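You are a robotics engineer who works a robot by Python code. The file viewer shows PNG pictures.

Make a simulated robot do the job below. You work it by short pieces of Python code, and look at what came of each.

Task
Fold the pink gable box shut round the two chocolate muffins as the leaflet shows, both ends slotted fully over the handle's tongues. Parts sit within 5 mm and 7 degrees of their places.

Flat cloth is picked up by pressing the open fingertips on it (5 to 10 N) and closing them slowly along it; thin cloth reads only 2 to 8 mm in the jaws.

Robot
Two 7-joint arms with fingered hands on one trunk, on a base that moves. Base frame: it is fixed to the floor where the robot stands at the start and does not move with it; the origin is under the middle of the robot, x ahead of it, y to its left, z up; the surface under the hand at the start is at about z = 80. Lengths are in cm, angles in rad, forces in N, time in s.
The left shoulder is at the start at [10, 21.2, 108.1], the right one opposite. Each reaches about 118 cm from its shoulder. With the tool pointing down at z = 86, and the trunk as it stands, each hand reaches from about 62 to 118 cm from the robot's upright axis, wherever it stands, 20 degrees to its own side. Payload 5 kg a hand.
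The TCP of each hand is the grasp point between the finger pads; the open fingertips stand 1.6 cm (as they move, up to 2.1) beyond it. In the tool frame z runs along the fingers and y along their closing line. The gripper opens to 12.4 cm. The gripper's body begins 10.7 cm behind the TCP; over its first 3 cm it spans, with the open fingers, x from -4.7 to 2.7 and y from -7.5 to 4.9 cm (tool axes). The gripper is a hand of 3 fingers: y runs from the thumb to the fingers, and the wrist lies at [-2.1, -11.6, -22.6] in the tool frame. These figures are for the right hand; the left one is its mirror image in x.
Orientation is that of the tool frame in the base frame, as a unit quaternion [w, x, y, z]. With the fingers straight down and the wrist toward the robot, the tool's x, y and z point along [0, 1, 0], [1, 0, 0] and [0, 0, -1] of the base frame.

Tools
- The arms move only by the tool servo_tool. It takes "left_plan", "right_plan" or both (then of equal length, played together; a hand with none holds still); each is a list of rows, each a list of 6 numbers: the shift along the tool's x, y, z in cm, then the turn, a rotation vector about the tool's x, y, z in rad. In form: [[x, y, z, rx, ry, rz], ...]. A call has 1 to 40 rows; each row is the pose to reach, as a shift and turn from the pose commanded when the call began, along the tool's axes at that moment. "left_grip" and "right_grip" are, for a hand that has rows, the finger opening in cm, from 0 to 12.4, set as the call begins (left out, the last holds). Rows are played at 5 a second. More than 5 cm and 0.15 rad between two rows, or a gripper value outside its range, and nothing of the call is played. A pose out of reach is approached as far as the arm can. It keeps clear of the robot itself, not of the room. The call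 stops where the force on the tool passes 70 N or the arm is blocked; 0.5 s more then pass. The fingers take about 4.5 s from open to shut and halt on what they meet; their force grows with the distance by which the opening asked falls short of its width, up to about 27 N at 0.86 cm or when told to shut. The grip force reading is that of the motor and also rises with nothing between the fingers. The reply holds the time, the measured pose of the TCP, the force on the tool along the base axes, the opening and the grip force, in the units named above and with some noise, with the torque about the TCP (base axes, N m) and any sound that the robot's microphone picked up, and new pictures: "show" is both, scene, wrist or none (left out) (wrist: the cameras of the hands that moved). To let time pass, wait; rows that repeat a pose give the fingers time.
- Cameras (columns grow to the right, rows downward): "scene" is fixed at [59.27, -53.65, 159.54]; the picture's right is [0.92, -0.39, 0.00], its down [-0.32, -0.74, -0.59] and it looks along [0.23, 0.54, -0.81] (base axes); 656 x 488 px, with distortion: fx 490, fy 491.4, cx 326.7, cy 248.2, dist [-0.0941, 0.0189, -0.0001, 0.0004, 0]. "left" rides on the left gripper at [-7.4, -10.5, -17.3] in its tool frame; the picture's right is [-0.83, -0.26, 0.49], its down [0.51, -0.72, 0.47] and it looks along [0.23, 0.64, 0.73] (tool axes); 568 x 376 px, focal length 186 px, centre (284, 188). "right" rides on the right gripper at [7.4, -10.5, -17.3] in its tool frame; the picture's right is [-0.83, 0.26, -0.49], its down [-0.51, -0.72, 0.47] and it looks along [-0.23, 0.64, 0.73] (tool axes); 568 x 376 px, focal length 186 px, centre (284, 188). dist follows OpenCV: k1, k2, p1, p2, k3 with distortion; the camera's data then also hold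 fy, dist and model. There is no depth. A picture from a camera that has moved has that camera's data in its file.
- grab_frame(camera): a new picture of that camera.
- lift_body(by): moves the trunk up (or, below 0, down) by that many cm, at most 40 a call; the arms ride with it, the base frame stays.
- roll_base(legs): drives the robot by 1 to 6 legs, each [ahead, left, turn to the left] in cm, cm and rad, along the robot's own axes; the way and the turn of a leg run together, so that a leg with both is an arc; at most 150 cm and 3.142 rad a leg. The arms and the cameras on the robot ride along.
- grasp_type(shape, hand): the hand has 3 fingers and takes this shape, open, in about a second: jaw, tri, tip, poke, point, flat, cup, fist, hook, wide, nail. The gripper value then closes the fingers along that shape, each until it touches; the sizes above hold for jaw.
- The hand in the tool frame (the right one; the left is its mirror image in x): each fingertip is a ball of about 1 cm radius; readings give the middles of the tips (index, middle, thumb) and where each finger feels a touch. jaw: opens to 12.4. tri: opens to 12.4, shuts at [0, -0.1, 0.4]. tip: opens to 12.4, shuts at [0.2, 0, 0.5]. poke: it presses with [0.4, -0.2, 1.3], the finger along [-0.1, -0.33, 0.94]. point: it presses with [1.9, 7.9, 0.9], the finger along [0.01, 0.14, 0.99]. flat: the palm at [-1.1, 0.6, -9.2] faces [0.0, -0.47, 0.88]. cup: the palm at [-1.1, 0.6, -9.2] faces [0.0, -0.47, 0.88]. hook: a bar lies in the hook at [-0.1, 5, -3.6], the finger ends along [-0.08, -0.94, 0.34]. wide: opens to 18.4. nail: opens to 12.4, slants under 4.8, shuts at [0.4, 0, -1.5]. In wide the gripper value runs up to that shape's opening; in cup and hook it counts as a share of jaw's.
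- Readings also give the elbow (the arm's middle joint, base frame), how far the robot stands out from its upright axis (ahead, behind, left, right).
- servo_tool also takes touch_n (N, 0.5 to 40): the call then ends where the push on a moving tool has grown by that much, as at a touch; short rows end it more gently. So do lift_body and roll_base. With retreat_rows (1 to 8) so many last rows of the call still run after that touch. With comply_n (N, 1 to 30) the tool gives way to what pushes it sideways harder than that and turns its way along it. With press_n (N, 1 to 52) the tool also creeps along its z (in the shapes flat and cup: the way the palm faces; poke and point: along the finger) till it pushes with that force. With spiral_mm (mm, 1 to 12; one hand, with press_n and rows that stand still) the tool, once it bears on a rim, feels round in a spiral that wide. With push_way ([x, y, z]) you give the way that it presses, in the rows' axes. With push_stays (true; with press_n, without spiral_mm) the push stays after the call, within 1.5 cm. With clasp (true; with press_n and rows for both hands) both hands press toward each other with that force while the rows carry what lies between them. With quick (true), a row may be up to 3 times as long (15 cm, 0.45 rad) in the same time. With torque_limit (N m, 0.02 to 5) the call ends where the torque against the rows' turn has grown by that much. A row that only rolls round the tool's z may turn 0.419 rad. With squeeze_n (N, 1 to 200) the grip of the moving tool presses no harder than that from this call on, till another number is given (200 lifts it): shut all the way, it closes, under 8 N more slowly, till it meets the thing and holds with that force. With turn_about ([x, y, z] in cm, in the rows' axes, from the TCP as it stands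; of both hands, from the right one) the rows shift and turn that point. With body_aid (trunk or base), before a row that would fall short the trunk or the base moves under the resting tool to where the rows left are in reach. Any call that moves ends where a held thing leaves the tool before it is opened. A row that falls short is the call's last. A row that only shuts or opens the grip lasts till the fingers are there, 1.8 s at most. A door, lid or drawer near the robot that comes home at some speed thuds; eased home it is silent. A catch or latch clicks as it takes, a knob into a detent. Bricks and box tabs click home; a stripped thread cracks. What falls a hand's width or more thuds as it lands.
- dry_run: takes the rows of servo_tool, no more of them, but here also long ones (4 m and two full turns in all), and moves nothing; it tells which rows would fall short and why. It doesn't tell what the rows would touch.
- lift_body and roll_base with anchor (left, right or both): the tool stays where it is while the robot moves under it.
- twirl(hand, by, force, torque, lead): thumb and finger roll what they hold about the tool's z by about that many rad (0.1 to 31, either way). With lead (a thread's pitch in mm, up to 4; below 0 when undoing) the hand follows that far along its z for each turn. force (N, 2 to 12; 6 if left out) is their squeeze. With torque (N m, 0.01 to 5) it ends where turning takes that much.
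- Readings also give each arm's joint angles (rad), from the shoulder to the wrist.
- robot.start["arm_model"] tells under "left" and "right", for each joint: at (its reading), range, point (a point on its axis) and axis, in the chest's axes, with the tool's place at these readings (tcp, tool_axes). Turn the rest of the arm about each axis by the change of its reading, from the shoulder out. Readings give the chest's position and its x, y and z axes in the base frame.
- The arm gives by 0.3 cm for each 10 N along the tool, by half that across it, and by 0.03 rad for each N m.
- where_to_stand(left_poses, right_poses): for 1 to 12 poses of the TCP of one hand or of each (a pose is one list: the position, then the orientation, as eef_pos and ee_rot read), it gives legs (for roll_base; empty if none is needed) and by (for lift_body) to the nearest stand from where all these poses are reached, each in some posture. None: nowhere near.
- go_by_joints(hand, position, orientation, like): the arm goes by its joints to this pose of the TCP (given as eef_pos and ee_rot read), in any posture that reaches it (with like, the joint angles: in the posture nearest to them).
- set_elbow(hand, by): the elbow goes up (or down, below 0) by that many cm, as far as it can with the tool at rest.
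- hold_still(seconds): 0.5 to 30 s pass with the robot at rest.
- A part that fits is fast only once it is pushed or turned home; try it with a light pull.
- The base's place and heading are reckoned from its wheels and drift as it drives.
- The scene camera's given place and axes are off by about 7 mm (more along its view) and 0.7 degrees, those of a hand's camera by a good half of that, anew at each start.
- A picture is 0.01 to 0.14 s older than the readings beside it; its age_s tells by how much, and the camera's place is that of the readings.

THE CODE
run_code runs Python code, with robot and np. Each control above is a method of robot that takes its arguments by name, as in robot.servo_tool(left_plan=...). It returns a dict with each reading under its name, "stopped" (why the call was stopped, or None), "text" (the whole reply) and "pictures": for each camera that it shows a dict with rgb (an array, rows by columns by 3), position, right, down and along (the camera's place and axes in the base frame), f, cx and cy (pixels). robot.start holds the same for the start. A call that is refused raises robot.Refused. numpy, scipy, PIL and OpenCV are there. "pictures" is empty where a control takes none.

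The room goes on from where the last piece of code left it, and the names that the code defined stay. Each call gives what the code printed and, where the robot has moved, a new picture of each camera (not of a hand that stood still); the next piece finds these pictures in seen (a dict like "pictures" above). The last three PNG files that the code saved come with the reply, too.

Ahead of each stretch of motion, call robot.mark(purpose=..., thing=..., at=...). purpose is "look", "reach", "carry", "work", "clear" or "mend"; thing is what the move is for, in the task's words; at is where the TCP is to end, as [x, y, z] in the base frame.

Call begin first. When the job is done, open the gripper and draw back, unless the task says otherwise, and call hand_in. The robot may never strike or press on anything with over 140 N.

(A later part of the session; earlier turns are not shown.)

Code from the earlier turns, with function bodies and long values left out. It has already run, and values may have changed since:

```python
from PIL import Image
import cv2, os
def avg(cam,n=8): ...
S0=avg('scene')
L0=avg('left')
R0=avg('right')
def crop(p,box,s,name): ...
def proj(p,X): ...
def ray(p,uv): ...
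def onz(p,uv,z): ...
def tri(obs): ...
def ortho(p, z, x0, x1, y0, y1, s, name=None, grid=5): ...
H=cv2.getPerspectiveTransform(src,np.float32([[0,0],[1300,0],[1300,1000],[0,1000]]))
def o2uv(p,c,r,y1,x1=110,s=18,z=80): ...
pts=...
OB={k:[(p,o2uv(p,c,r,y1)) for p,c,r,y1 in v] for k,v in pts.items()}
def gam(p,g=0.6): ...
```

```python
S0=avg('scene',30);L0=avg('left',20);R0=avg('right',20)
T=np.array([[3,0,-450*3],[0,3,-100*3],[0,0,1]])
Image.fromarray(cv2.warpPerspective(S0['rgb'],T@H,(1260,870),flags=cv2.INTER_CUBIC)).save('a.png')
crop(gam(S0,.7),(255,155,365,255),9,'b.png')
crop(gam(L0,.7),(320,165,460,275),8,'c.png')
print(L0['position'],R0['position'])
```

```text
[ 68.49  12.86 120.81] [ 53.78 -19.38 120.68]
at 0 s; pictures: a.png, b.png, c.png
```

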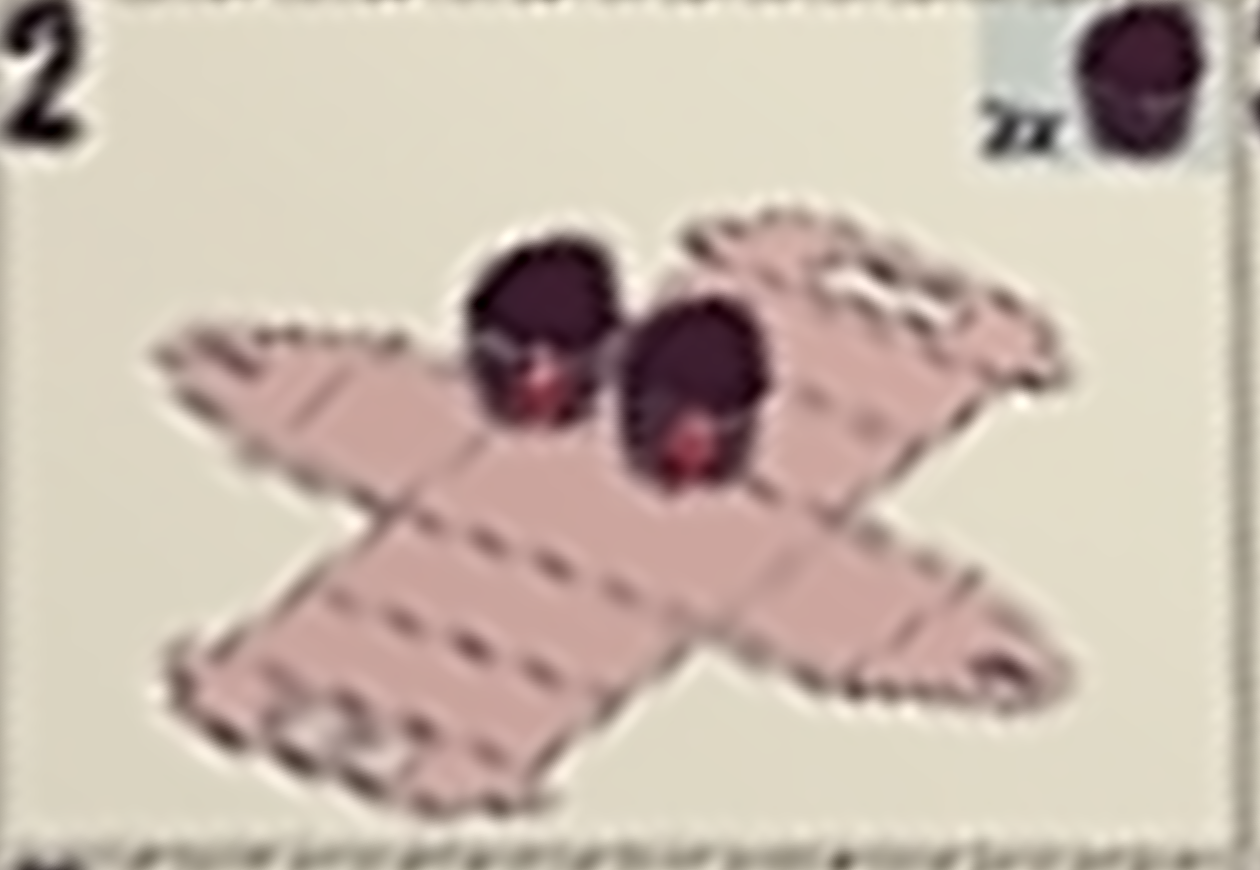

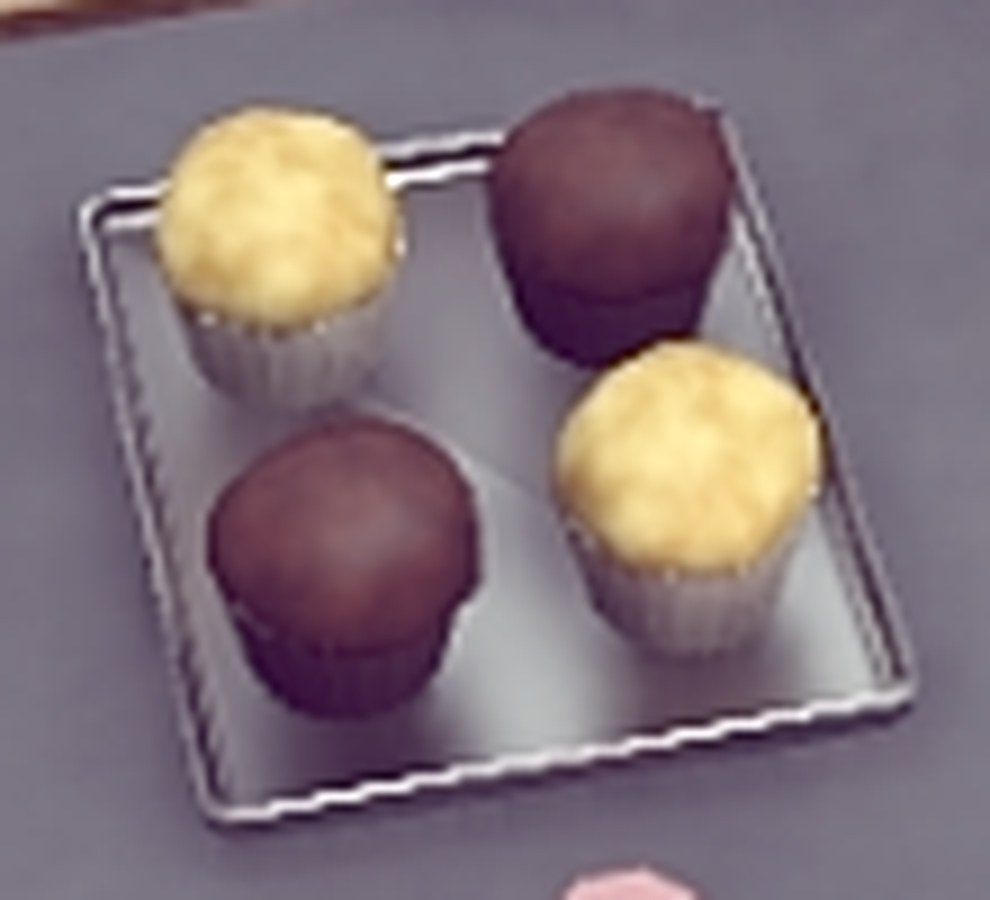

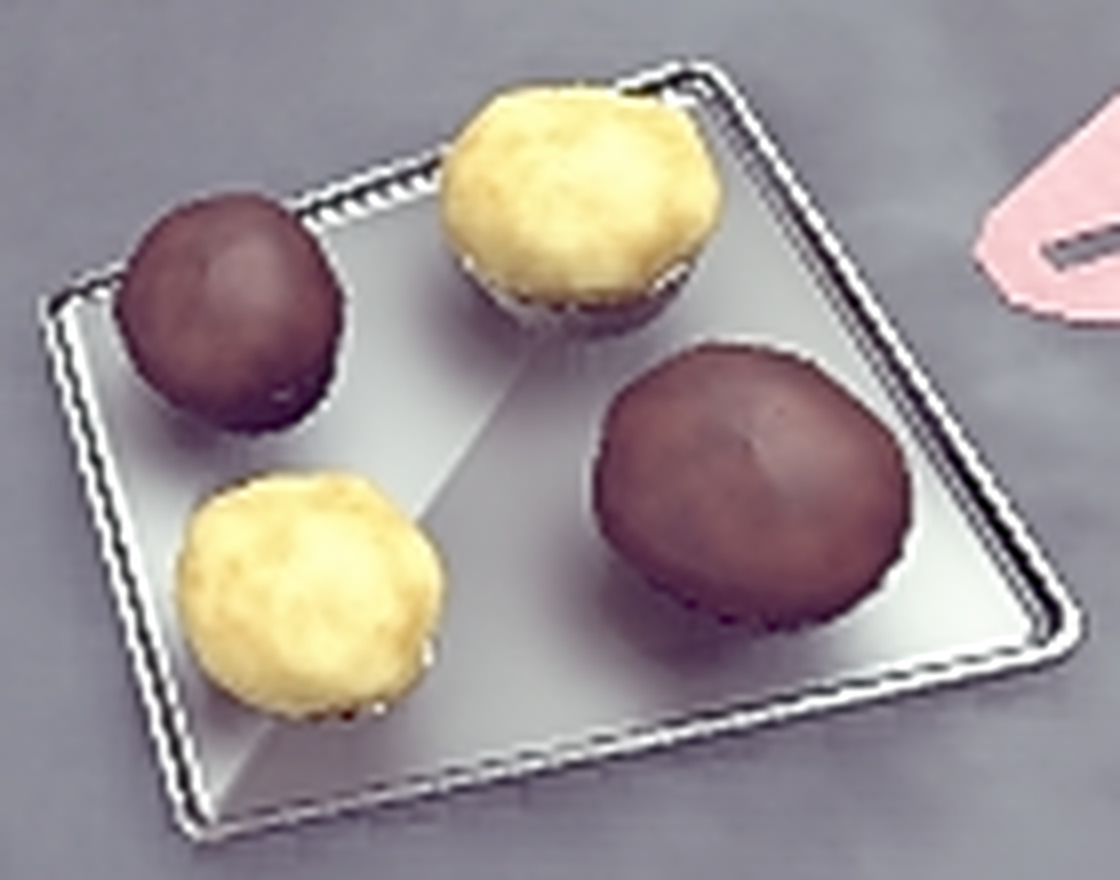

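```python
def plane_view(p,O,ex,ey,x0,x1,y0,y1,s,grid=1,g=1.0):
    # picture right = ex, up = ey
    xs=x0+(np.arange(int((x1-x0)*s))+.5)/s; ys=y1-(np.arange(int((y1-y0)*s))+.5)/s
    X,Y=np.meshgrid(xs,ys); W=np.asarray(O)+X[...,None]*np.asarray(ex)+Y[...,None]*np.asarray(ey)
    uv=proj(p,W).astype(np.float32)
    im=cv2.remap(gam(p,g),uv[...,0],uv[...,1],cv2.INTER_CUBIC)
    if grid:
        ov=im.copy()
        for x in np.arange(np.ceil(x0/grid)*grid,x1,grid):
            c=int((x-x0)*s); cv2.line(ov,(c,0),(c,im.shape[0]),(0,255,255),1)
        for y in np.arange(np.ceil(y0/grid)*grid,y1,grid):
            r=int((y1-y)*s); cv2.line(ov,(0,r),(im.shape[1],r),(0,255,255),1)
        im=cv2.addWeighted(im,.75,ov,.25,0)
        for x in np.arange(np.ceil(x0/grid)*grid,x1,grid): cv2.putText(im,'%g'%x,(int((x-x0)*s)+2,12),0,.4,(0,255,0),1)
        for y in np.arange(np.ceil(y0/grid)*grid,y1,grid): cv2.putText(im,'%g'%y,(2,int((y1-y)*s)-2),0,.4,(0,255,0),1)
    return im
def save(im,n): Image.fromarray(im).save(n)
zz=80.7
c=[onz(S0,OB[k][0][1],zz) for k in('baseFL','baseNL','baseFR','baseNR')]
O=np.mean(c,0); d=(onz(S0,OB['holeFL'][0][1],zz)+onz(S0,OB['holeFR'][0][1],zz)-onz(S0,OB['holeNL'][0][1],zz)-onz(S0,OB['holeNR'][0][1],zz))
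th=np.arctan2(d[1],d[0]); print(O,np.degrees(th))
ea=np.array([np.cos(th),np.sin(th),0]);eb=np.array([-np.sin(th),np.cos(th),0]);ez=np.array([0,0,1.])
save(plane_view(S0,O,-eb,ea,-10,10,3,23,55),'a.png')
save(plane_view(R0,O,eb,-ea,-10,10,3,23,55),'b.png')
save(np.vstack([plane_view(S0,O,-eb,ea,5,23,-5,5,55),plane_view(L0,O,eb,-ea,5,23,-5,5,55)]),'c.png')
```

```text
[ 77.25045596 -21.84086669  80.7       ] -9.268819064480278
at 0 s; pictures: a.png, b.png, c.png
```

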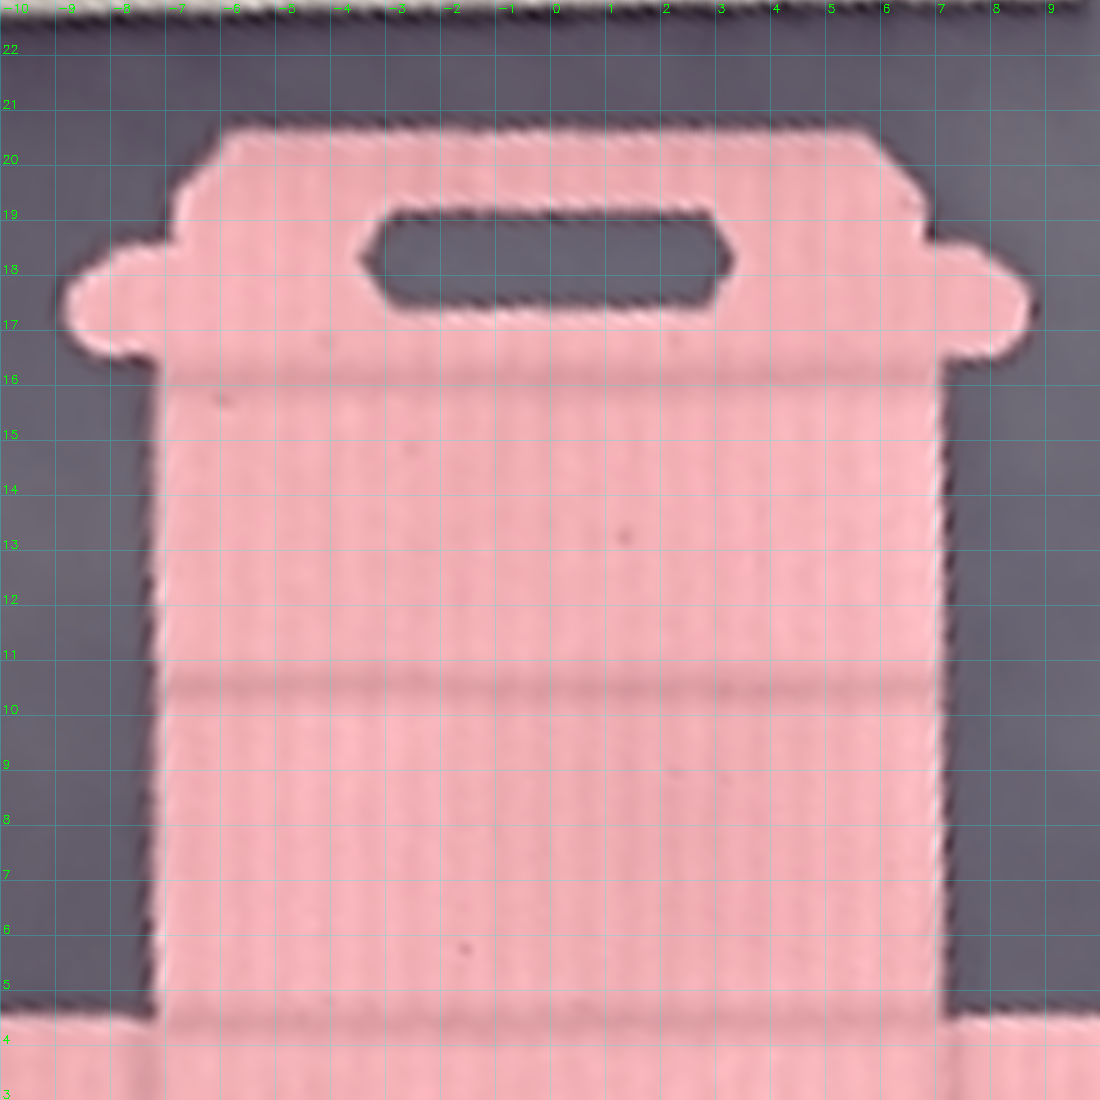

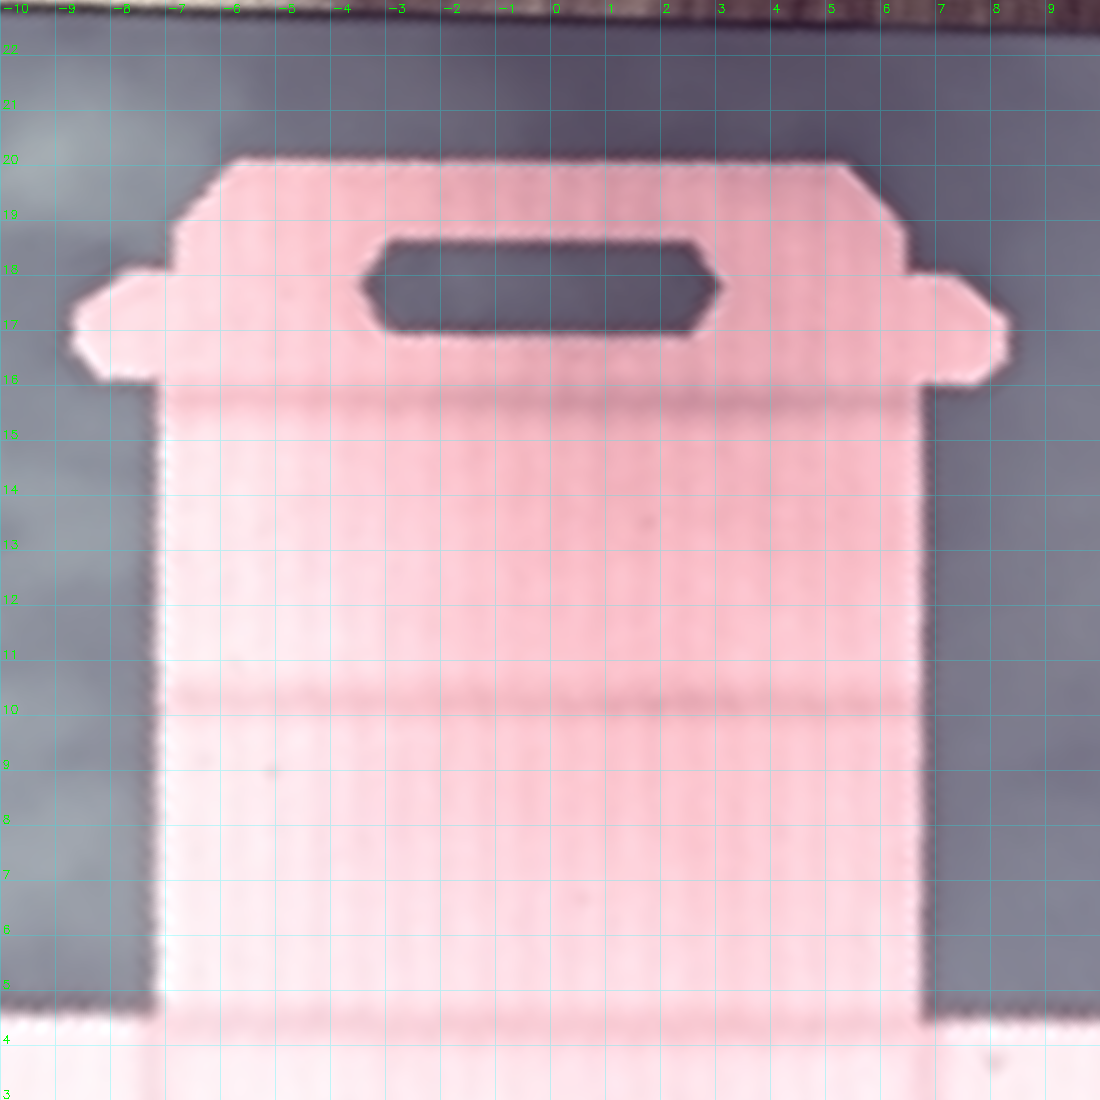

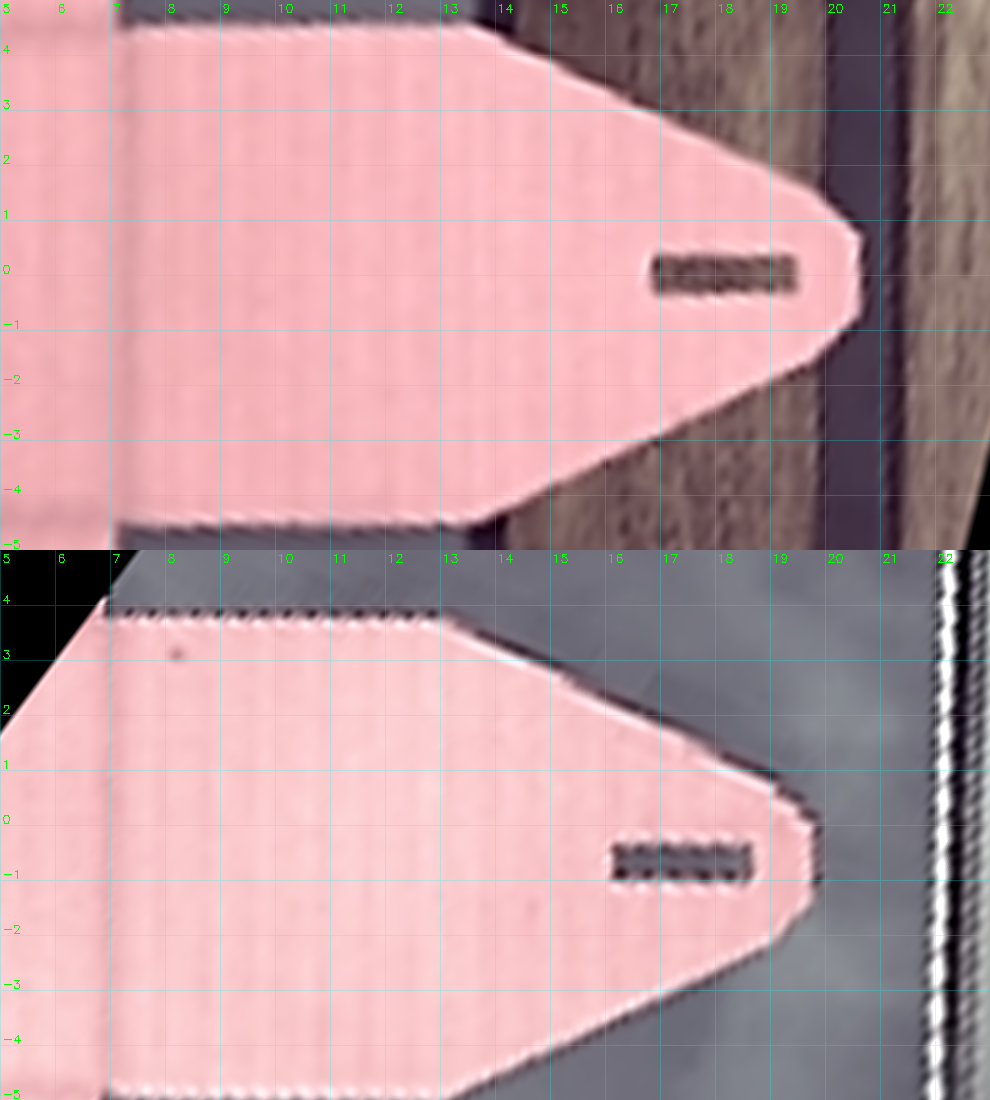

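```python
from scipy.spatial.transform import Rotation as Rot, Slerp
from scipy.optimize import least_squares
from scipy.ndimage import map_coordinates
G=dict(hw=4.42,wall=6.0,roof=5.55,hl=7.0,eh=7.15)
HP=[(7,0),(7,.4),(8.05,.4),(8.6,.95),(8.6,1.6),(7.6,2.4),(6.7,2.4),(6.7,3.25),(5.5,4.45)]
HP=HP+[(-b,t) for b,t in HP[::-1]]
HH=[(2.8,1.2),(3.3,2.1),(2.8,3.0),(-2.8,3.0),(-3.3,2.1),(-2.8,1.2),(2.8,1.2)]
EP=[(4.5,0),(4.5,6.2),(1.5,12.35),(.7,13.2)]; EP=EP+[(-a,t) for a,t in EP[::-1]]
ES=[(.35,9.45),(.35,12.05),(-.35,12.05),(-.35,9.45),(.35,9.45)]
def model(N=(0,0,0),F=(0,0,0),eL=0,eR=0):
    # absolute panel angles (deg) from flat; box frame (a far, b left, h up)
    out={}
    for nm,sg,an in(('N',-1,N),('F',1,F)):
        d=[np.array([sg*np.cos(t),0,np.sin(t)]) for t in np.radians(an)]; B=np.array([0,1.,0])
        p0=np.array([sg*G['hw'],0,0]);p1=p0+G['wall']*d[0];p2=p1+G['roof']*d[1]
        for s,n2 in((1,'l'),(-1,'r')): out[nm+'side'+n2]=np.array([p+s*G['hl']*B for p in(p0,p1,p2)])
        out[nm+'handle']=np.array([p2+b*B+t*d[2] for b,t in HP]); out[nm+'hole']=np.array([p2+b*B+t*d[2] for b,t in HH])
        for i,p in enumerate((p0,p1,p2)): out[nm+'crease%d'%i]=np.array([p-7*B,p+7*B])
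    for nm,sg,an in(('L',1,eL),('R',-1,eR)):
        t=np.radians(an);d=np.array([0,sg*np.cos(t),np.sin(t)]);p0=np.array([0,sg*G['eh'],0]);A=np.array([1.,0,0])
        out[nm+'end']=np.array([p0+a*A+t*d for a,t in EP]);out[nm+'slot']=np.array([p0+a*A+t*d for a,t in ES]);out[nm+'crease']=np.array([p0-4.5*A,p0+4.5*A])
    return out
def Rz(t): return Rot.from_rotvec([0,0,t]).as_matrix()
def b2w(bp,X): return np.asarray(X,float)*bp[4]@Rz(bp[3]).T+np.array(bp[:3])
def corr(p,c):
    q=dict(p);M=np.stack([p['right'],p['down'],p['along']],1)
    q['position']=p['position']+M@c[:3];M=M@Rot.from_rotvec(c[3:]).as_matrix()
    q['right'],q['down'],q['along']=M.T; return q
def overlay(p,bp,m,box=None,s=4,g=1.0,pts=(),col=(0,255,0),pad=15):
    al=np.vstack([proj(p,b2w(bp,v)) for v in m.values()]) if m else None
    h,w=p['rgb'].shape[:2]
    if box is None:
        al=al[al[:,0]>-5000]
        box=(max(0,int(al[:,0].min())-pad),max(0,int(al[:,1].min())-pad),min(w,int(al[:,0].max())+pad),min(h,int(al[:,1].max())+pad))
        s=max(2,int(1150/max(box[2]-box[0],box[3]-box[1]))); print('box',box,s)
    im=cv2.resize(gam(p,g)[box[1]:box[3],box[0]:box[2]],None,fx=s,fy=s,interpolation=cv2.INTER_CUBIC)
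    f=lambda uv:((uv-np.array(box[:2])+.5)*s-.5)
    for v in (m or {}).values():
        uv=proj(p,b2w(bp,v))
        if uv.min()>-5000: cv2.polylines(im,[(f(uv)*16).astype(np.int32)],False,col,1,cv2.LINE_AA,4)
    for X,r in pts:
        d=X-p['position'];d/=np.linalg.norm(d);u=np.cross(d,[.3,.2,1]);u/=np.linalg.norm(u);v=np.cross(d,u);t=np.linspace(0,6.3,40)[:,None]
        cv2.polylines(im,[(f(proj(p,X+r*(np.cos(t)*u+np.sin(t)*v)))*16).astype(np.int32)],False,(255,255,0),1,cv2.LINE_AA,4)
    return im
def samples(m,keys=None,step=.4):
    X=[];T=[];K=[]
    for k,v in m.items():
        if 'crease' in k or 'slot' in k or (keys and k not in keys): continue
        for i,(a,b) in enumerate(zip(v[:-1],v[1:])):
            L=np.linalg.norm(b-a)
            if L<1: continue
            for t in np.arange(.4,L-.35,step): X.append(a+(b-a)*t/L);T.append((b-a)/L);K.append((k,i,t/L))
    return np.array(X),np.array(T),K
def edges(p,bp,X,T,w=5):
    uv=proj(p,b2w(bp,X));t=proj(p,b2w(bp,X+.05*T))-uv;t/=np.linalg.norm(t,axis=1)[:,None]+1e-9;n=np.stack([-t[:,1],t[:,0]],1)
    rgb=p['rgb'].astype(float);ss=np.arange(-w-2,w+2.01,.25);idx=[];E=[]
    h,wd=rgb.shape[:2]
    for i in range(len(X)):
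        q=uv[i]+ss[:,None]*n[i]
        if q.min()<1 or q[:,0].max()>wd-2 or q[:,1].max()>h-2: continue
        c=np.stack([map_coordinates(rgb[...,k],[q[:,1],q[:,0]],order=1) for k in range(3)],1)
        l=c@[.5,.35,.15];gr=np.abs(l[4:]-l[:-4]);j=np.argmax(gr[6:-6])+8
        a,b=c[j-8],c[j+8]
        if a[0]<b[0]:a,b=b,a
        if a[0]<170 or a[0]-b[0]<55 or a[0]-a[1]<5 or a[2]<a[1]-8 or b[0]<55: continue
        seg=l[j-8:j+9];mid=(seg[0]+seg[-1])/2;k=np.where((seg[:-1]-mid)*(seg[1:]-mid)<=0)[0]
        if len(k)!=1: continue
        k=k[0];s=ss[j-8+k]+.25*(mid-seg[k])/(seg[k+1]-seg[k])
        idx.append(i);E.append(uv[i]+s*n[i])
    return np.array(idx,int),np.array(E).reshape(-1,2),n[idx]
CAL={'scene':np.zeros(6),'left':np.zeros(6),'right':np.zeros(6)}
SIG={'scene':np.array([.4,.4,.8,.008,.008,.008]),'left':np.array([.25,.25,.4,.005,.005,.005]),'right':np.array([.25,.25,.4,.005,.005,.005])}
def bundle(views,bps,zprior=None,extra=(),ws=(7,4,2,2)):
    # views: (cam,pic,index of blank pose); extra: (cam,pic,X,uv)
    X,T,_=samples(model());cams=list(CAL)
    x=np.concatenate([CAL[c] for c in cams]+[[bps[0][2],bps[0][4]]]+[[b[0],b[1],b[3]] for b in bps])
    def un(x): return {c:x[6*i:6*i+6] for i,c in enumerate(cams)},[np.array([x[20+3*i],x[21+3*i],x[18],x[22+3*i],x[19]]) for i in range(len(bps))]
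    for w in ws:
        C,B=un(x);ob=[edges(corr(p,C[c]),B[k],X,T,w) for c,p,k in views]
        def res(x):
            C,B=un(x);r=[]
            for (c,p,k),(i,E,n) in zip(views,ob):
                e=((proj(corr(p,C[c]),b2w(B[k],X[i]))-E)*n).sum(1); sc=.25*w
                r.append(np.sign(e)*sc*np.sqrt(np.log1p((e/sc)**2))/1.0)
            r+=[C[c]/SIG[c] for c in cams]
            for c,p,Xw,uv in extra: r.append((proj(corr(p,C[c]),Xw)-uv)/.6)
            if zprior: r.append([(x[18]-zprior[0])/zprior[1]])
            return np.concatenate(r)
        o=least_squares(res,x,x_scale='jac');x=o.x
    C,B=un(x);sd=np.sqrt(np.diag(np.linalg.inv(o.jac.T@o.jac)))
    for (c,p,k),(i,E,n) in zip(views,ob): print(c,len(i),np.median(np.abs(((proj(corr(p,C[c]),b2w(B[k],X[i]))-E)*n).sum(1))).round(2),end='; ')
    print();print({c:v.round(3) for c,v in C.items()},[b.round(3) for b in B],sd[18:].round(3))
    return C,B
np.set_printoptions(suppress=True,linewidth=160)
VIEWS=[('scene',S0,0),('left',L0,0),('right',R0,0)]
CAL,BP=bundle(VIEWS,[np.array([77.3,-22,80.7,th,1.0])])
for (c,p,k),n in zip(VIEWS,'abc'): save(overlay(corr(p,CAL[c]),BP[0],model()),n+'.png')
```

```text
scene 331 0.11; left 162 0.11; right 312 0.19; 
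{'scene': array([ 0.064,  0.151,  1.421, -0.011,  0.012, -0.   ]), 'left': array([-0.231,  0.102, -0.275, -0.   , -0.002, -0.002]), 'right': array([ 0.213,  0.088,  0.212,  0.001,  0.008, -0.001])} [array([ 77.981, -22.693,  79.908,  -0.166,   1.004])] [0.489 0.009 0.281 0.241 0.003]
box (212, 235, 486, 482) 4
box (425, 52, 568, 337) 4
box (126, 130, 316, 314) 6
at 0 s; pictures: a.png, b.png, c.png
```

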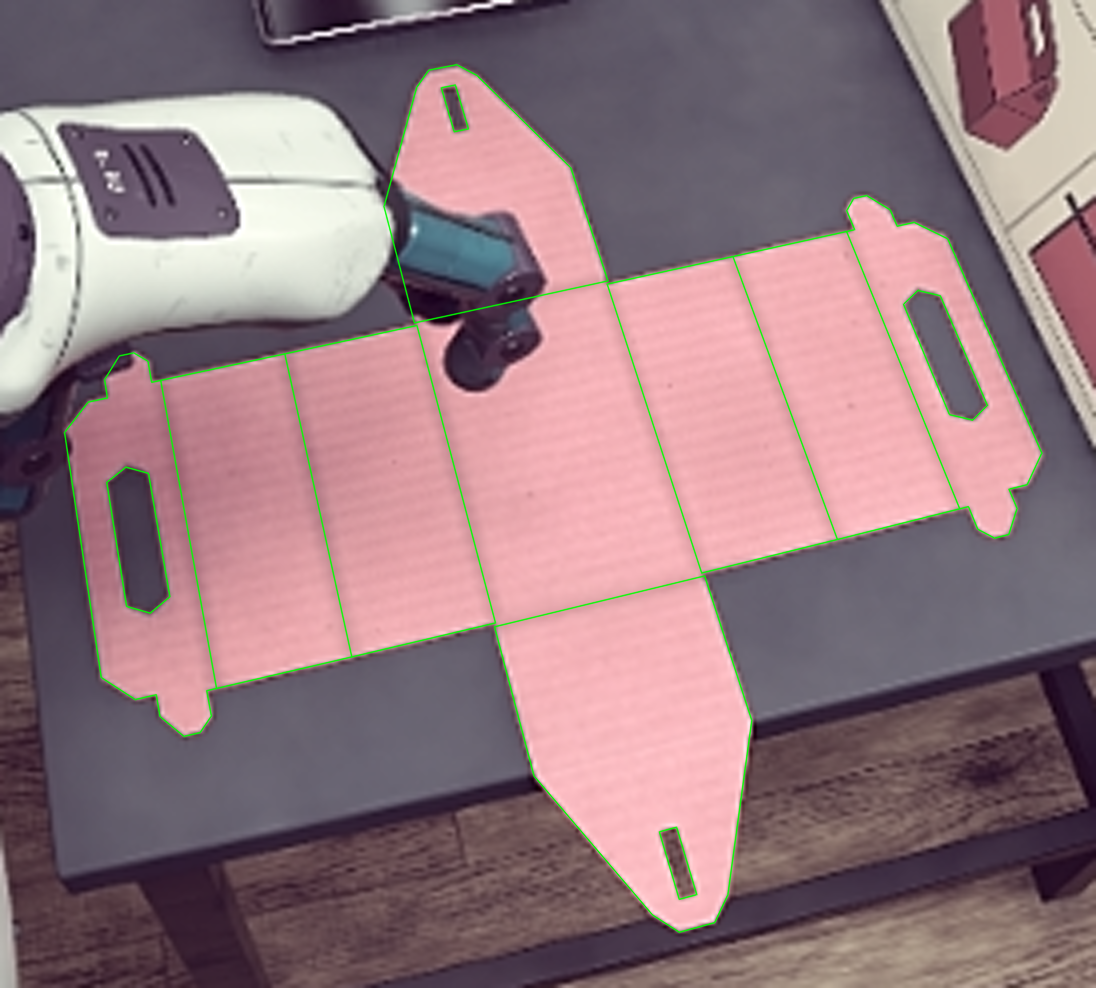

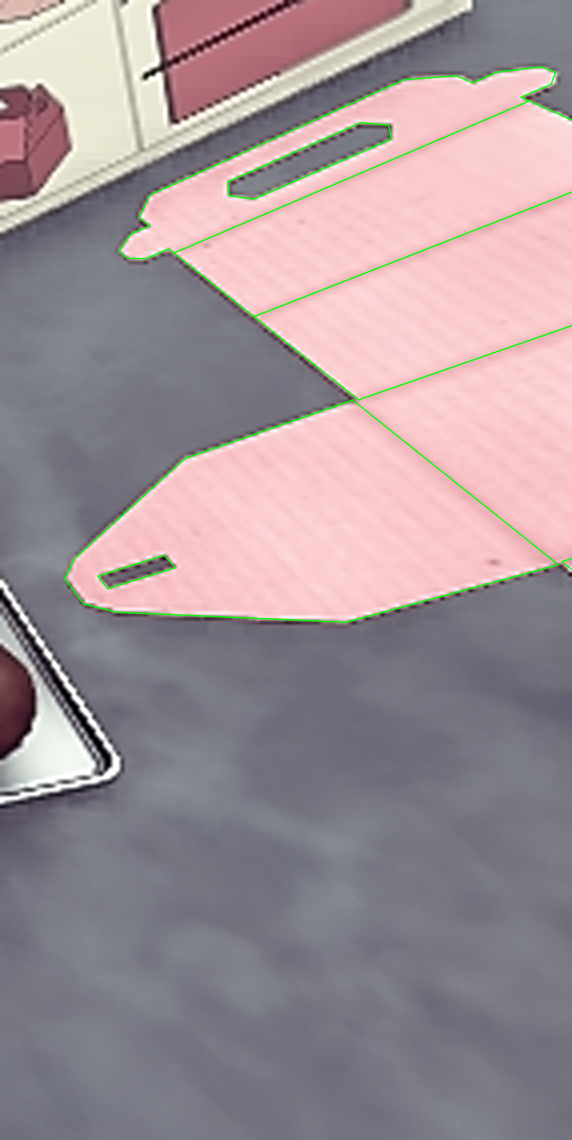

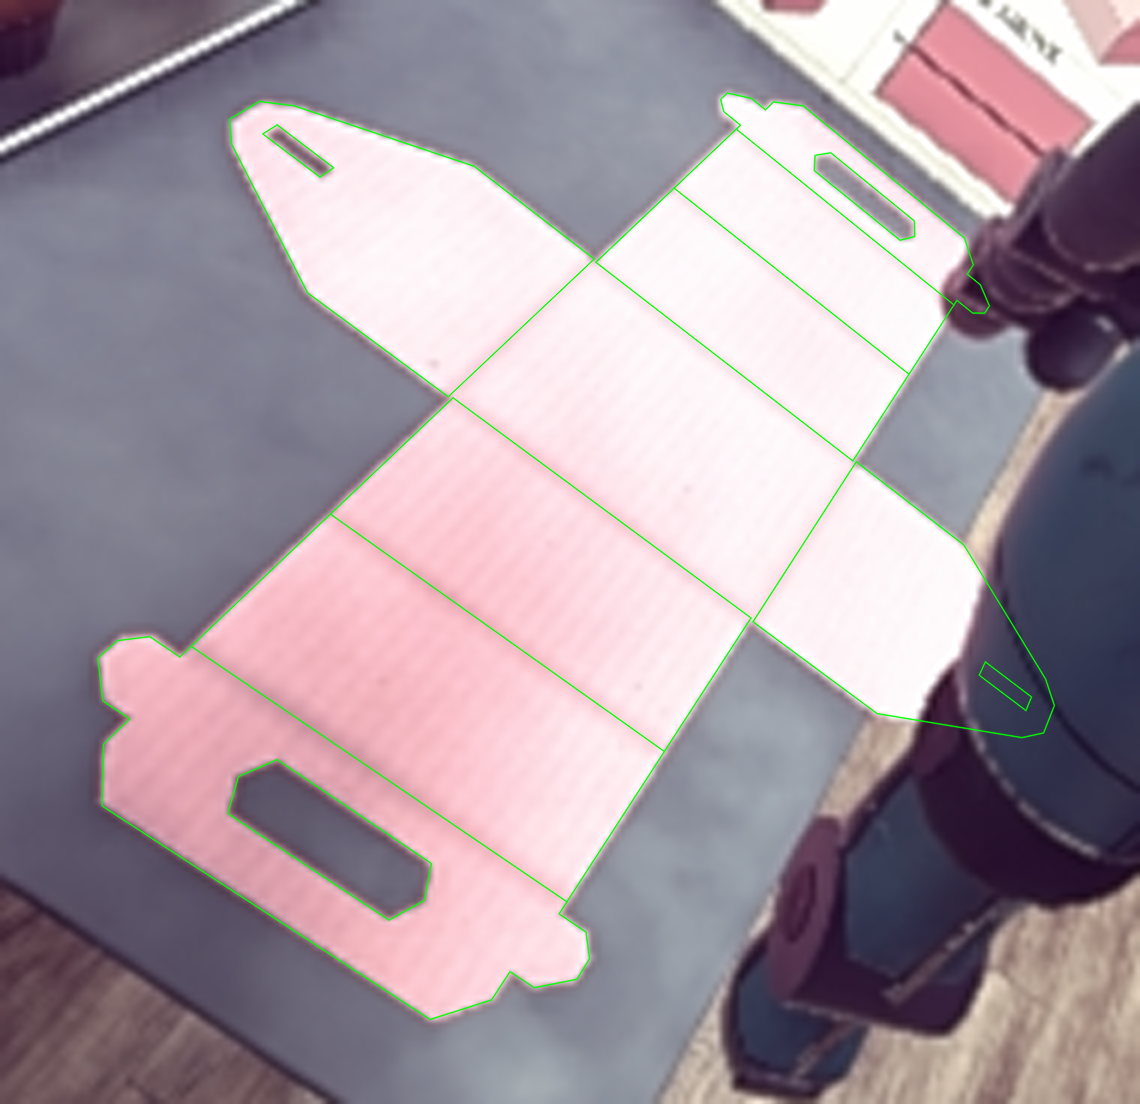

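```python
bp=BP[0].copy()
Sc,Lc,Rc=[corr(p,CAL[c]) for c,p,k in VIEWS]
def w2b(bp,X): return (np.asarray(X)-bp[:3])@Rz(bp[3])/bp[4]
def cuv(c,r,box,s): return np.array([box[0]+(c+.5)/s-.5,box[1]+(r+.5)/s-.5])
for uv in (cuv(660,1100,(126,130),6),cuv(870,718,(126,130),6)): print('edge R',w2b(bp,onz(Rc,uv,79.8)))
for uv in (cuv(65,878,(212,235),4),cuv(530,768,(212,235),4),cuv(1090,642,(212,235),4)): print('edge S',w2b(bp,onz(Sc,uv,79.8)))
MO={'A':[cuv(345,535,(255,155),9),cuv(752,484,(320,165),8),cuv(393,290,(20,50),4)],
'B':[cuv(611,192,(255,155),9),cuv(229,305,(320,165),8),cuv(400,128,(20,50),4)],
'Y1':[cuv(277,218,(255,155),9),cuv(310,594,(320,165),8),cuv(228,150,(20,50),4)],
'Y2':[cuv(688,458,(255,155),9),cuv(581,196,(320,165),8),cuv(528,229,(20,50),4)]}
for k,v in MO.items():
    X,e=tri(list(zip((Sc,Lc,Rc),v)));print(k,X.round(2),e)
print('dia',np.linalg.norm(onz(Sc,cuv(207,545,(255,155),9),84.3)-onz(Sc,cuv(483,545,(255,155),9),84.3)))
print('bottom front',onz(Sc,cuv(350,720,(255,155),9),80.0))
def Q2M(q): return Rot.from_quat([q[1],q[2],q[3],q[0]]).as_matrix()
def M2Q(M): x=Rot.from_matrix(M).as_quat(); return [x[3],x[0],x[1],x[2]]
def meas(r,h): return np.array(r[h+'_eef_pos'],float),Q2M(r[h+'_ee_rot'])
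CMD={h:meas(robot.start,h) for h in('left','right')}
DOWN=np.array([[0,1,0],[1,0,0],[0,0,-1.]])
def Rx(t): return Rot.from_rotvec([t,0,0]).as_matrix()
def Ry(t): return Rot.from_rotvec([0,t,0]).as_matrix()
D=np.radians
def path(start,wps,step=4.0,rstep=.13,n=None,smooth=0):
    P=[start[0]];M=[start[1]];T=[0]
    for w in wps:
        p=np.array(w[0],float);m=w[1] if len(w)>1 and w[1] is not None else M[-1];st=w[2] if len(w)>2 else step
        T.append(T[-1]+max(np.linalg.norm(p-P[-1])/st,Rot.from_matrix(M[-1].T@m).magnitude()/rstep,1e-3));P.append(p);M.append(m)
    k=n or int(np.ceil(T[-1]-1e-6));ts=np.minimum(np.linspace(0,T[-1],k+1),T[-1]);P=np.array(P)
    ps=np.stack([np.interp(ts,T,P[:,i]) for i in range(3)],1);ms=Slerp(T,Rot.from_matrix(np.array(M)))(ts).as_matrix()
    for _ in range(smooth): ps[1:-1]=.25*ps[:-2]+.5*ps[1:-1]+.25*ps[2:]
    return list(zip(ps[1:],ms[1:]))
def rows(h,poses):
    p0,m0=CMD[h]; return [[float(v) for v in np.r_[m0.T@(p-p0),Rot.from_matrix(m0.T@m).as_rotvec()]] for p,m in poses]
def show(r,hs=('left','right')):
    print('t',r['time'],'stopped:',r['stopped'])
    for l in r['text'].split('\n'):
        if any(l.startswith(x) for x in('time','chest axes','stands out','trunk travel','robot x')) or any(l.startswith(h+'_') for h in('left','right') if h not in hs): continue
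        print(' ',l)
def go(left=None,right=None,quiet=False,**kw):
    global last
    pl={h:v for h,v in(('left',left),('right',right)) if v is not None};n=max(map(len,pl.values()))
    pl={h:list(v)+[v[-1]]*(n-len(v)) for h,v in pl.items()}
    r=robot.servo_tool(**{h+'_plan':rows(h,v) for h,v in pl.items()},**kw);last=r
    for h,v in pl.items():
        m=meas(r,h);print(h,'rows',n,'err',(m[0]-v[-1][0]).round(2),Rot.from_matrix(m[1]@v[-1][1].T).as_rotvec().round(3))
        CMD[h]=m if (r['stopped'] or 'press_n' in kw or 'comply_n' in kw) else v[-1]
    if not quiet: show(r,list(pl))
    return r
def dry(left=None,right=None):
    r=robot.dry_run(**{h+'_plan':rows(h,v) for h,v in(('left',left),('right',right)) if v is not None});print(r['text']);return r
def tips(r,h): p,m=meas(r,h); return np.array(r[h+'_fingertips'])@m.T+p
RB=Rz(bp[3]);bp1=bp.copy();bp1[:3]=b2w(bp,[0,-9.2,0])
HOR=RB@Rx(D(90))@DOWN;print(HOR.round(2))
B1=lambda *x:b2w(bp1,x)
dry(right=[(b2w(bp,[0,-1.5,1.3]),RB@Rx(D(25))@DOWN),(B1(0,-1.5,1.3),RB@Rx(D(25))@DOWN),(B1(-13,-11,4),HOR),(B1(-13,-11,-3),HOR),(B1(-13,-6,-3),HOR),(B1(-11,-6,6),HOR),(B1(-1,-6,9),HOR),(B1(13,-11,5),HOR),(B1(13,-6,-3),HOR),(B1(1,-6,9),HOR),(B1(0,-22,5),HOR),(B1(0,-16,-3),HOR),(B1(0,-8,8),HOR)])
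dry(left=[(np.array([78.5,5.3,84]),Rz(D(-50))@DOWN),(B1(0,-3.3,4),RB@DOWN),(np.array([88,12.3,84]),Rz(D(-50))@DOWN),(B1(0,3.3,4),RB@DOWN),(B1(0,11,1.4),RB@Rx(D(-20))@DOWN),(B1(0,11,14),RB@DOWN),(B1(0,-4.5,14),RB@DOWN),(B1(0,-4.5,11),RB@DOWN)]);
save(overlay(Sc,bp,None,(170,40,380,390),3,.6,[(x,1) for h in CMD for x in tips(robot.start,h)]),'a.png')
save(overlay(Rc,bp,None,(230,130,400,330),5,.6,[(x,1) for x in tips(robot.start,'right')]),'b.png')
save(overlay(Lc,bp,None,(190,120,340,320),5,.6,[(x,1) for x in tips(robot.start,'left')]),'c.png')
```

```text
edge R [-18.97928748 -12.86629605  -0.10759688]
edge R [ -4.78235292 -13.22356507  -0.10759688]
edge S [-22.93690646 -12.92873897  -0.10759688]
edge S [ -4.55313048 -13.01332628  -0.10759688]
edge S [ 19.09489225 -13.79662298  -0.10759688]
A [78.37  5.26 83.9 ] [array([-0.3,  0.4]), array([-0.3, -0. ]), array([ 0.1, -0.4])]
B [87.85 12.5  83.82] [array([0.1, 0.2]), array([0. , 0.3]), array([ 0. , -0.3])]
Y1 [80.26 14.38 84.24] [array([-0.2,  0.3]), array([-0.3, -0.7]), array([-0.6, -0. ])]
Y2 [85.97  4.1  84.25] [array([-0.5,  0.4]), array([-0.5, -0.6]), array([-0.1,  0. ])]
dia 5.970404629406559
bottom front [77.64604133  3.40656276 80.        ]
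[[ 0.    0.99  0.17]
 [ 0.   -0.17  0.99]
 [ 1.    0.   -0.  ]]
every row is in reach
right fingertips at the last pose, as now bent (base frame): [[82.1, -40.5, 88.9], [82.3, -40.4, 86.4], [68.0, -38.3, 88.0]]
left hand would fall short: row 2, 3, 4, 7, 8 (row 2: the arm would meet the other arm; short by 9.1 cm and 0.14 rad; the last pose is in reach with the trunk moved by 10.0 cm; with body_aid the robot looks for a place from which the rows are in reach)
left fingertips at the last pose, as now bent (base frame): [[82.5, -38.3, 90.5], [83.0, -35.8, 90.4], [68.6, -35.0, 90.7]]
at 0 s; pictures: scene, a.png, b.png, c.png
```

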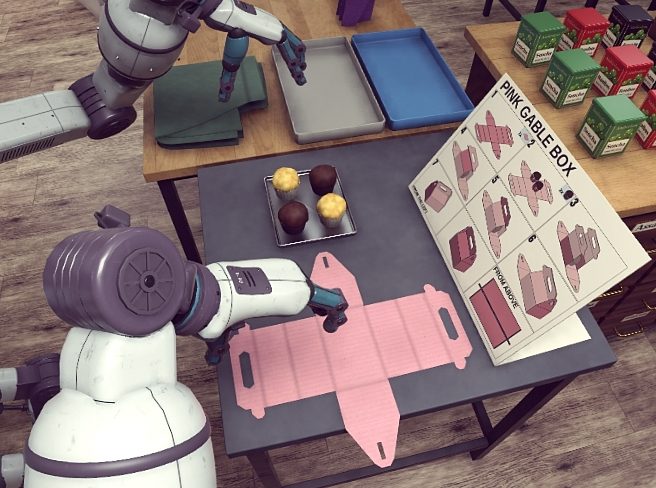

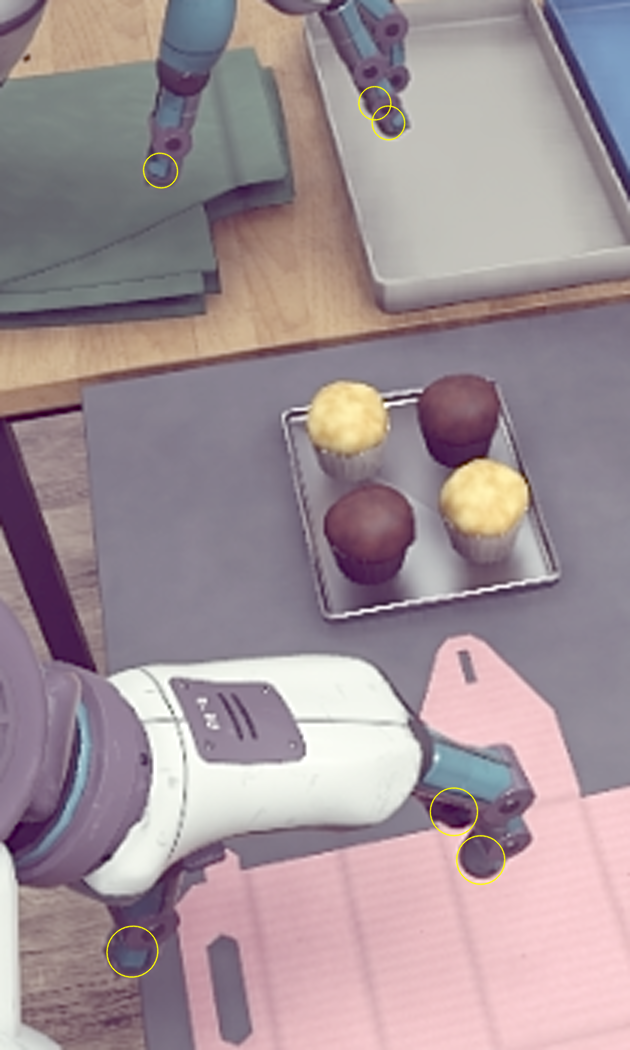

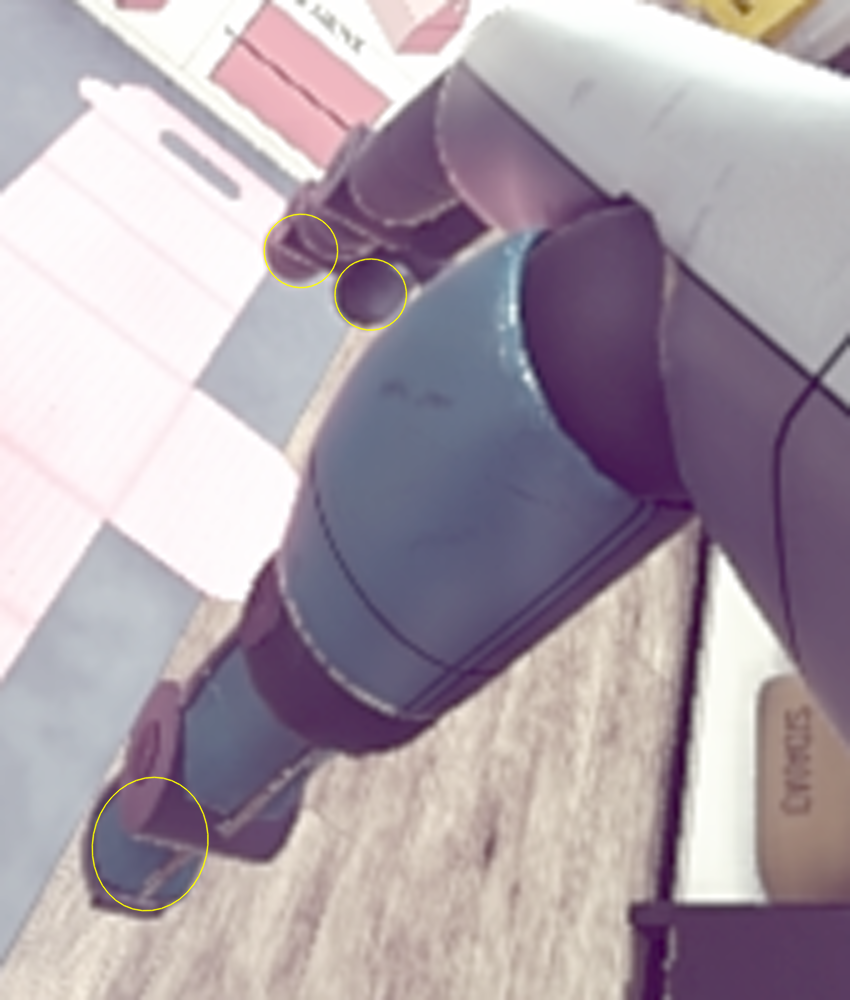

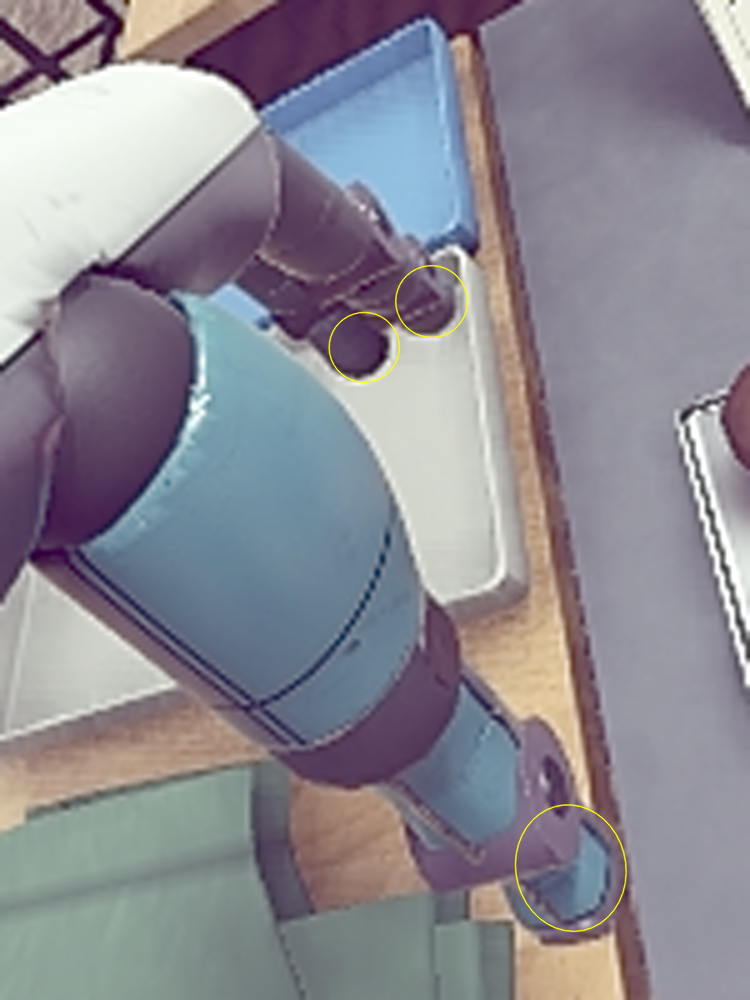

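```python
MA=np.array([78.37,5.26,83.9]);MB=np.array([87.85,12.5,83.85])
robot.mark(purpose='reach',thing='pink gable box',at=b2w(bp,[0,-1.5,1.3]).tolist())
r=robot.grasp_type(shape='poke',hand='right');show(r,['right'])
PK=np.array(r['right_fingertips'][0])
MR=RB@Rx(D(15))@DOWN
MLA=Rz(D(-65))@DOWN; GO=np.array([.25,0,.4])
pr=b2w(bp,[0,-1.5,3.2])-MR@PK
pl=MA+[0,0,6]-MLA@GO
r=go(left=path(CMD['left'],[(pl,MLA)],n=10),right=path(CMD['right'],[(pr+[-1.5,0,4],MR),(pr,MR,2)],n=10),left_grip=7.6)
S1=avg('scene',4);L1=avg('left',4);R1=avg('right',4)
```

```text
t 1.6 stopped: None
  right_eef_pos: [64.06, -26.63, 103.4]
  right_ee_rot: [0.0, 0.707, 0.708, 0.0]
  right_wrist_force: [-0.3, -0.7, -0.4]
  right_moment: [-0.02, 0.02, -0.01]
  right_finger_gap: 0.0
  right_gripper_force: 0.1
  right_shape: poke
  right_fingertips: [[0.26, 0.96, 0.55], [-1.27, -0.42, -5.46], [1.28, 0.06, -4.68]]
  right_joint angles: [1.778, 1.0, -0.581, 2.241, -1.976, 1.864, -2.234]
  right_elbow: [36.37, -60.39, 99.67]
  chest position: [8.52, -0.15, 109.36]
left rows 10 err [-0.15 -0.02 -0.02] [ 0.003  0.003 -0.001]
right rows 10 err [ 0.02 -0.02  0.04] [-0.001  0.     0.003]
t 4.1 stopped: None
  left_eef_pos: [77.99, 5.13, 90.28]
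  left_ee_rot: [-0.002, 0.976, 0.216, -0.001]
  left_wrist_force: [0.1, -0.7, -0.7]
  left_moment: [0.03, 0.02, 0.0]
  left_finger_gap: 7.62
  left_gripper_force: 0.0
  left_shape: jaw
  left_fingertips: [[-0.82, 4.65, 0.56], [1.48, 4.78, 0.51], [-0.02, -4.92, 0.4]]
  left_joint angles: [1.667, 0.497, -0.67, 1.721, 1.271, -1.571, -0.232]
  left_elbow: [48.54, 42.25, 88.23]
  right_eef_pos: [76.74, -24.43, 83.62]
  right_ee_rot: [-0.084, 0.756, 0.642, 0.099]
  right_wrist_force: [-0.1, -0.6, -0.1]
  right_moment: [0.01, 0.0, -0.01]
  right_finger_gap: 0.0
  right_gripper_force: 0.2
  right_shape: poke
  right_fingertips: [[0.53, -0.06, 0.36], [-1.26, -0.41, -5.72], [0.82, -0.47, -4.9]]
  right_joint angles: [1.48, 0.969, -0.728, 2.025, -2.258, 1.363, -2.082]
  right_elbow: [33.54, -59.43, 90.75]
  left joints allow a turn about the tool's z of: [2.793, -3.142]
  right joints allow a turn about the tool's z of: [5.411, -0.698]
  chest position: [8.55, -0.16, 109.38]
at 4 s; pictures: scene, right, left
```

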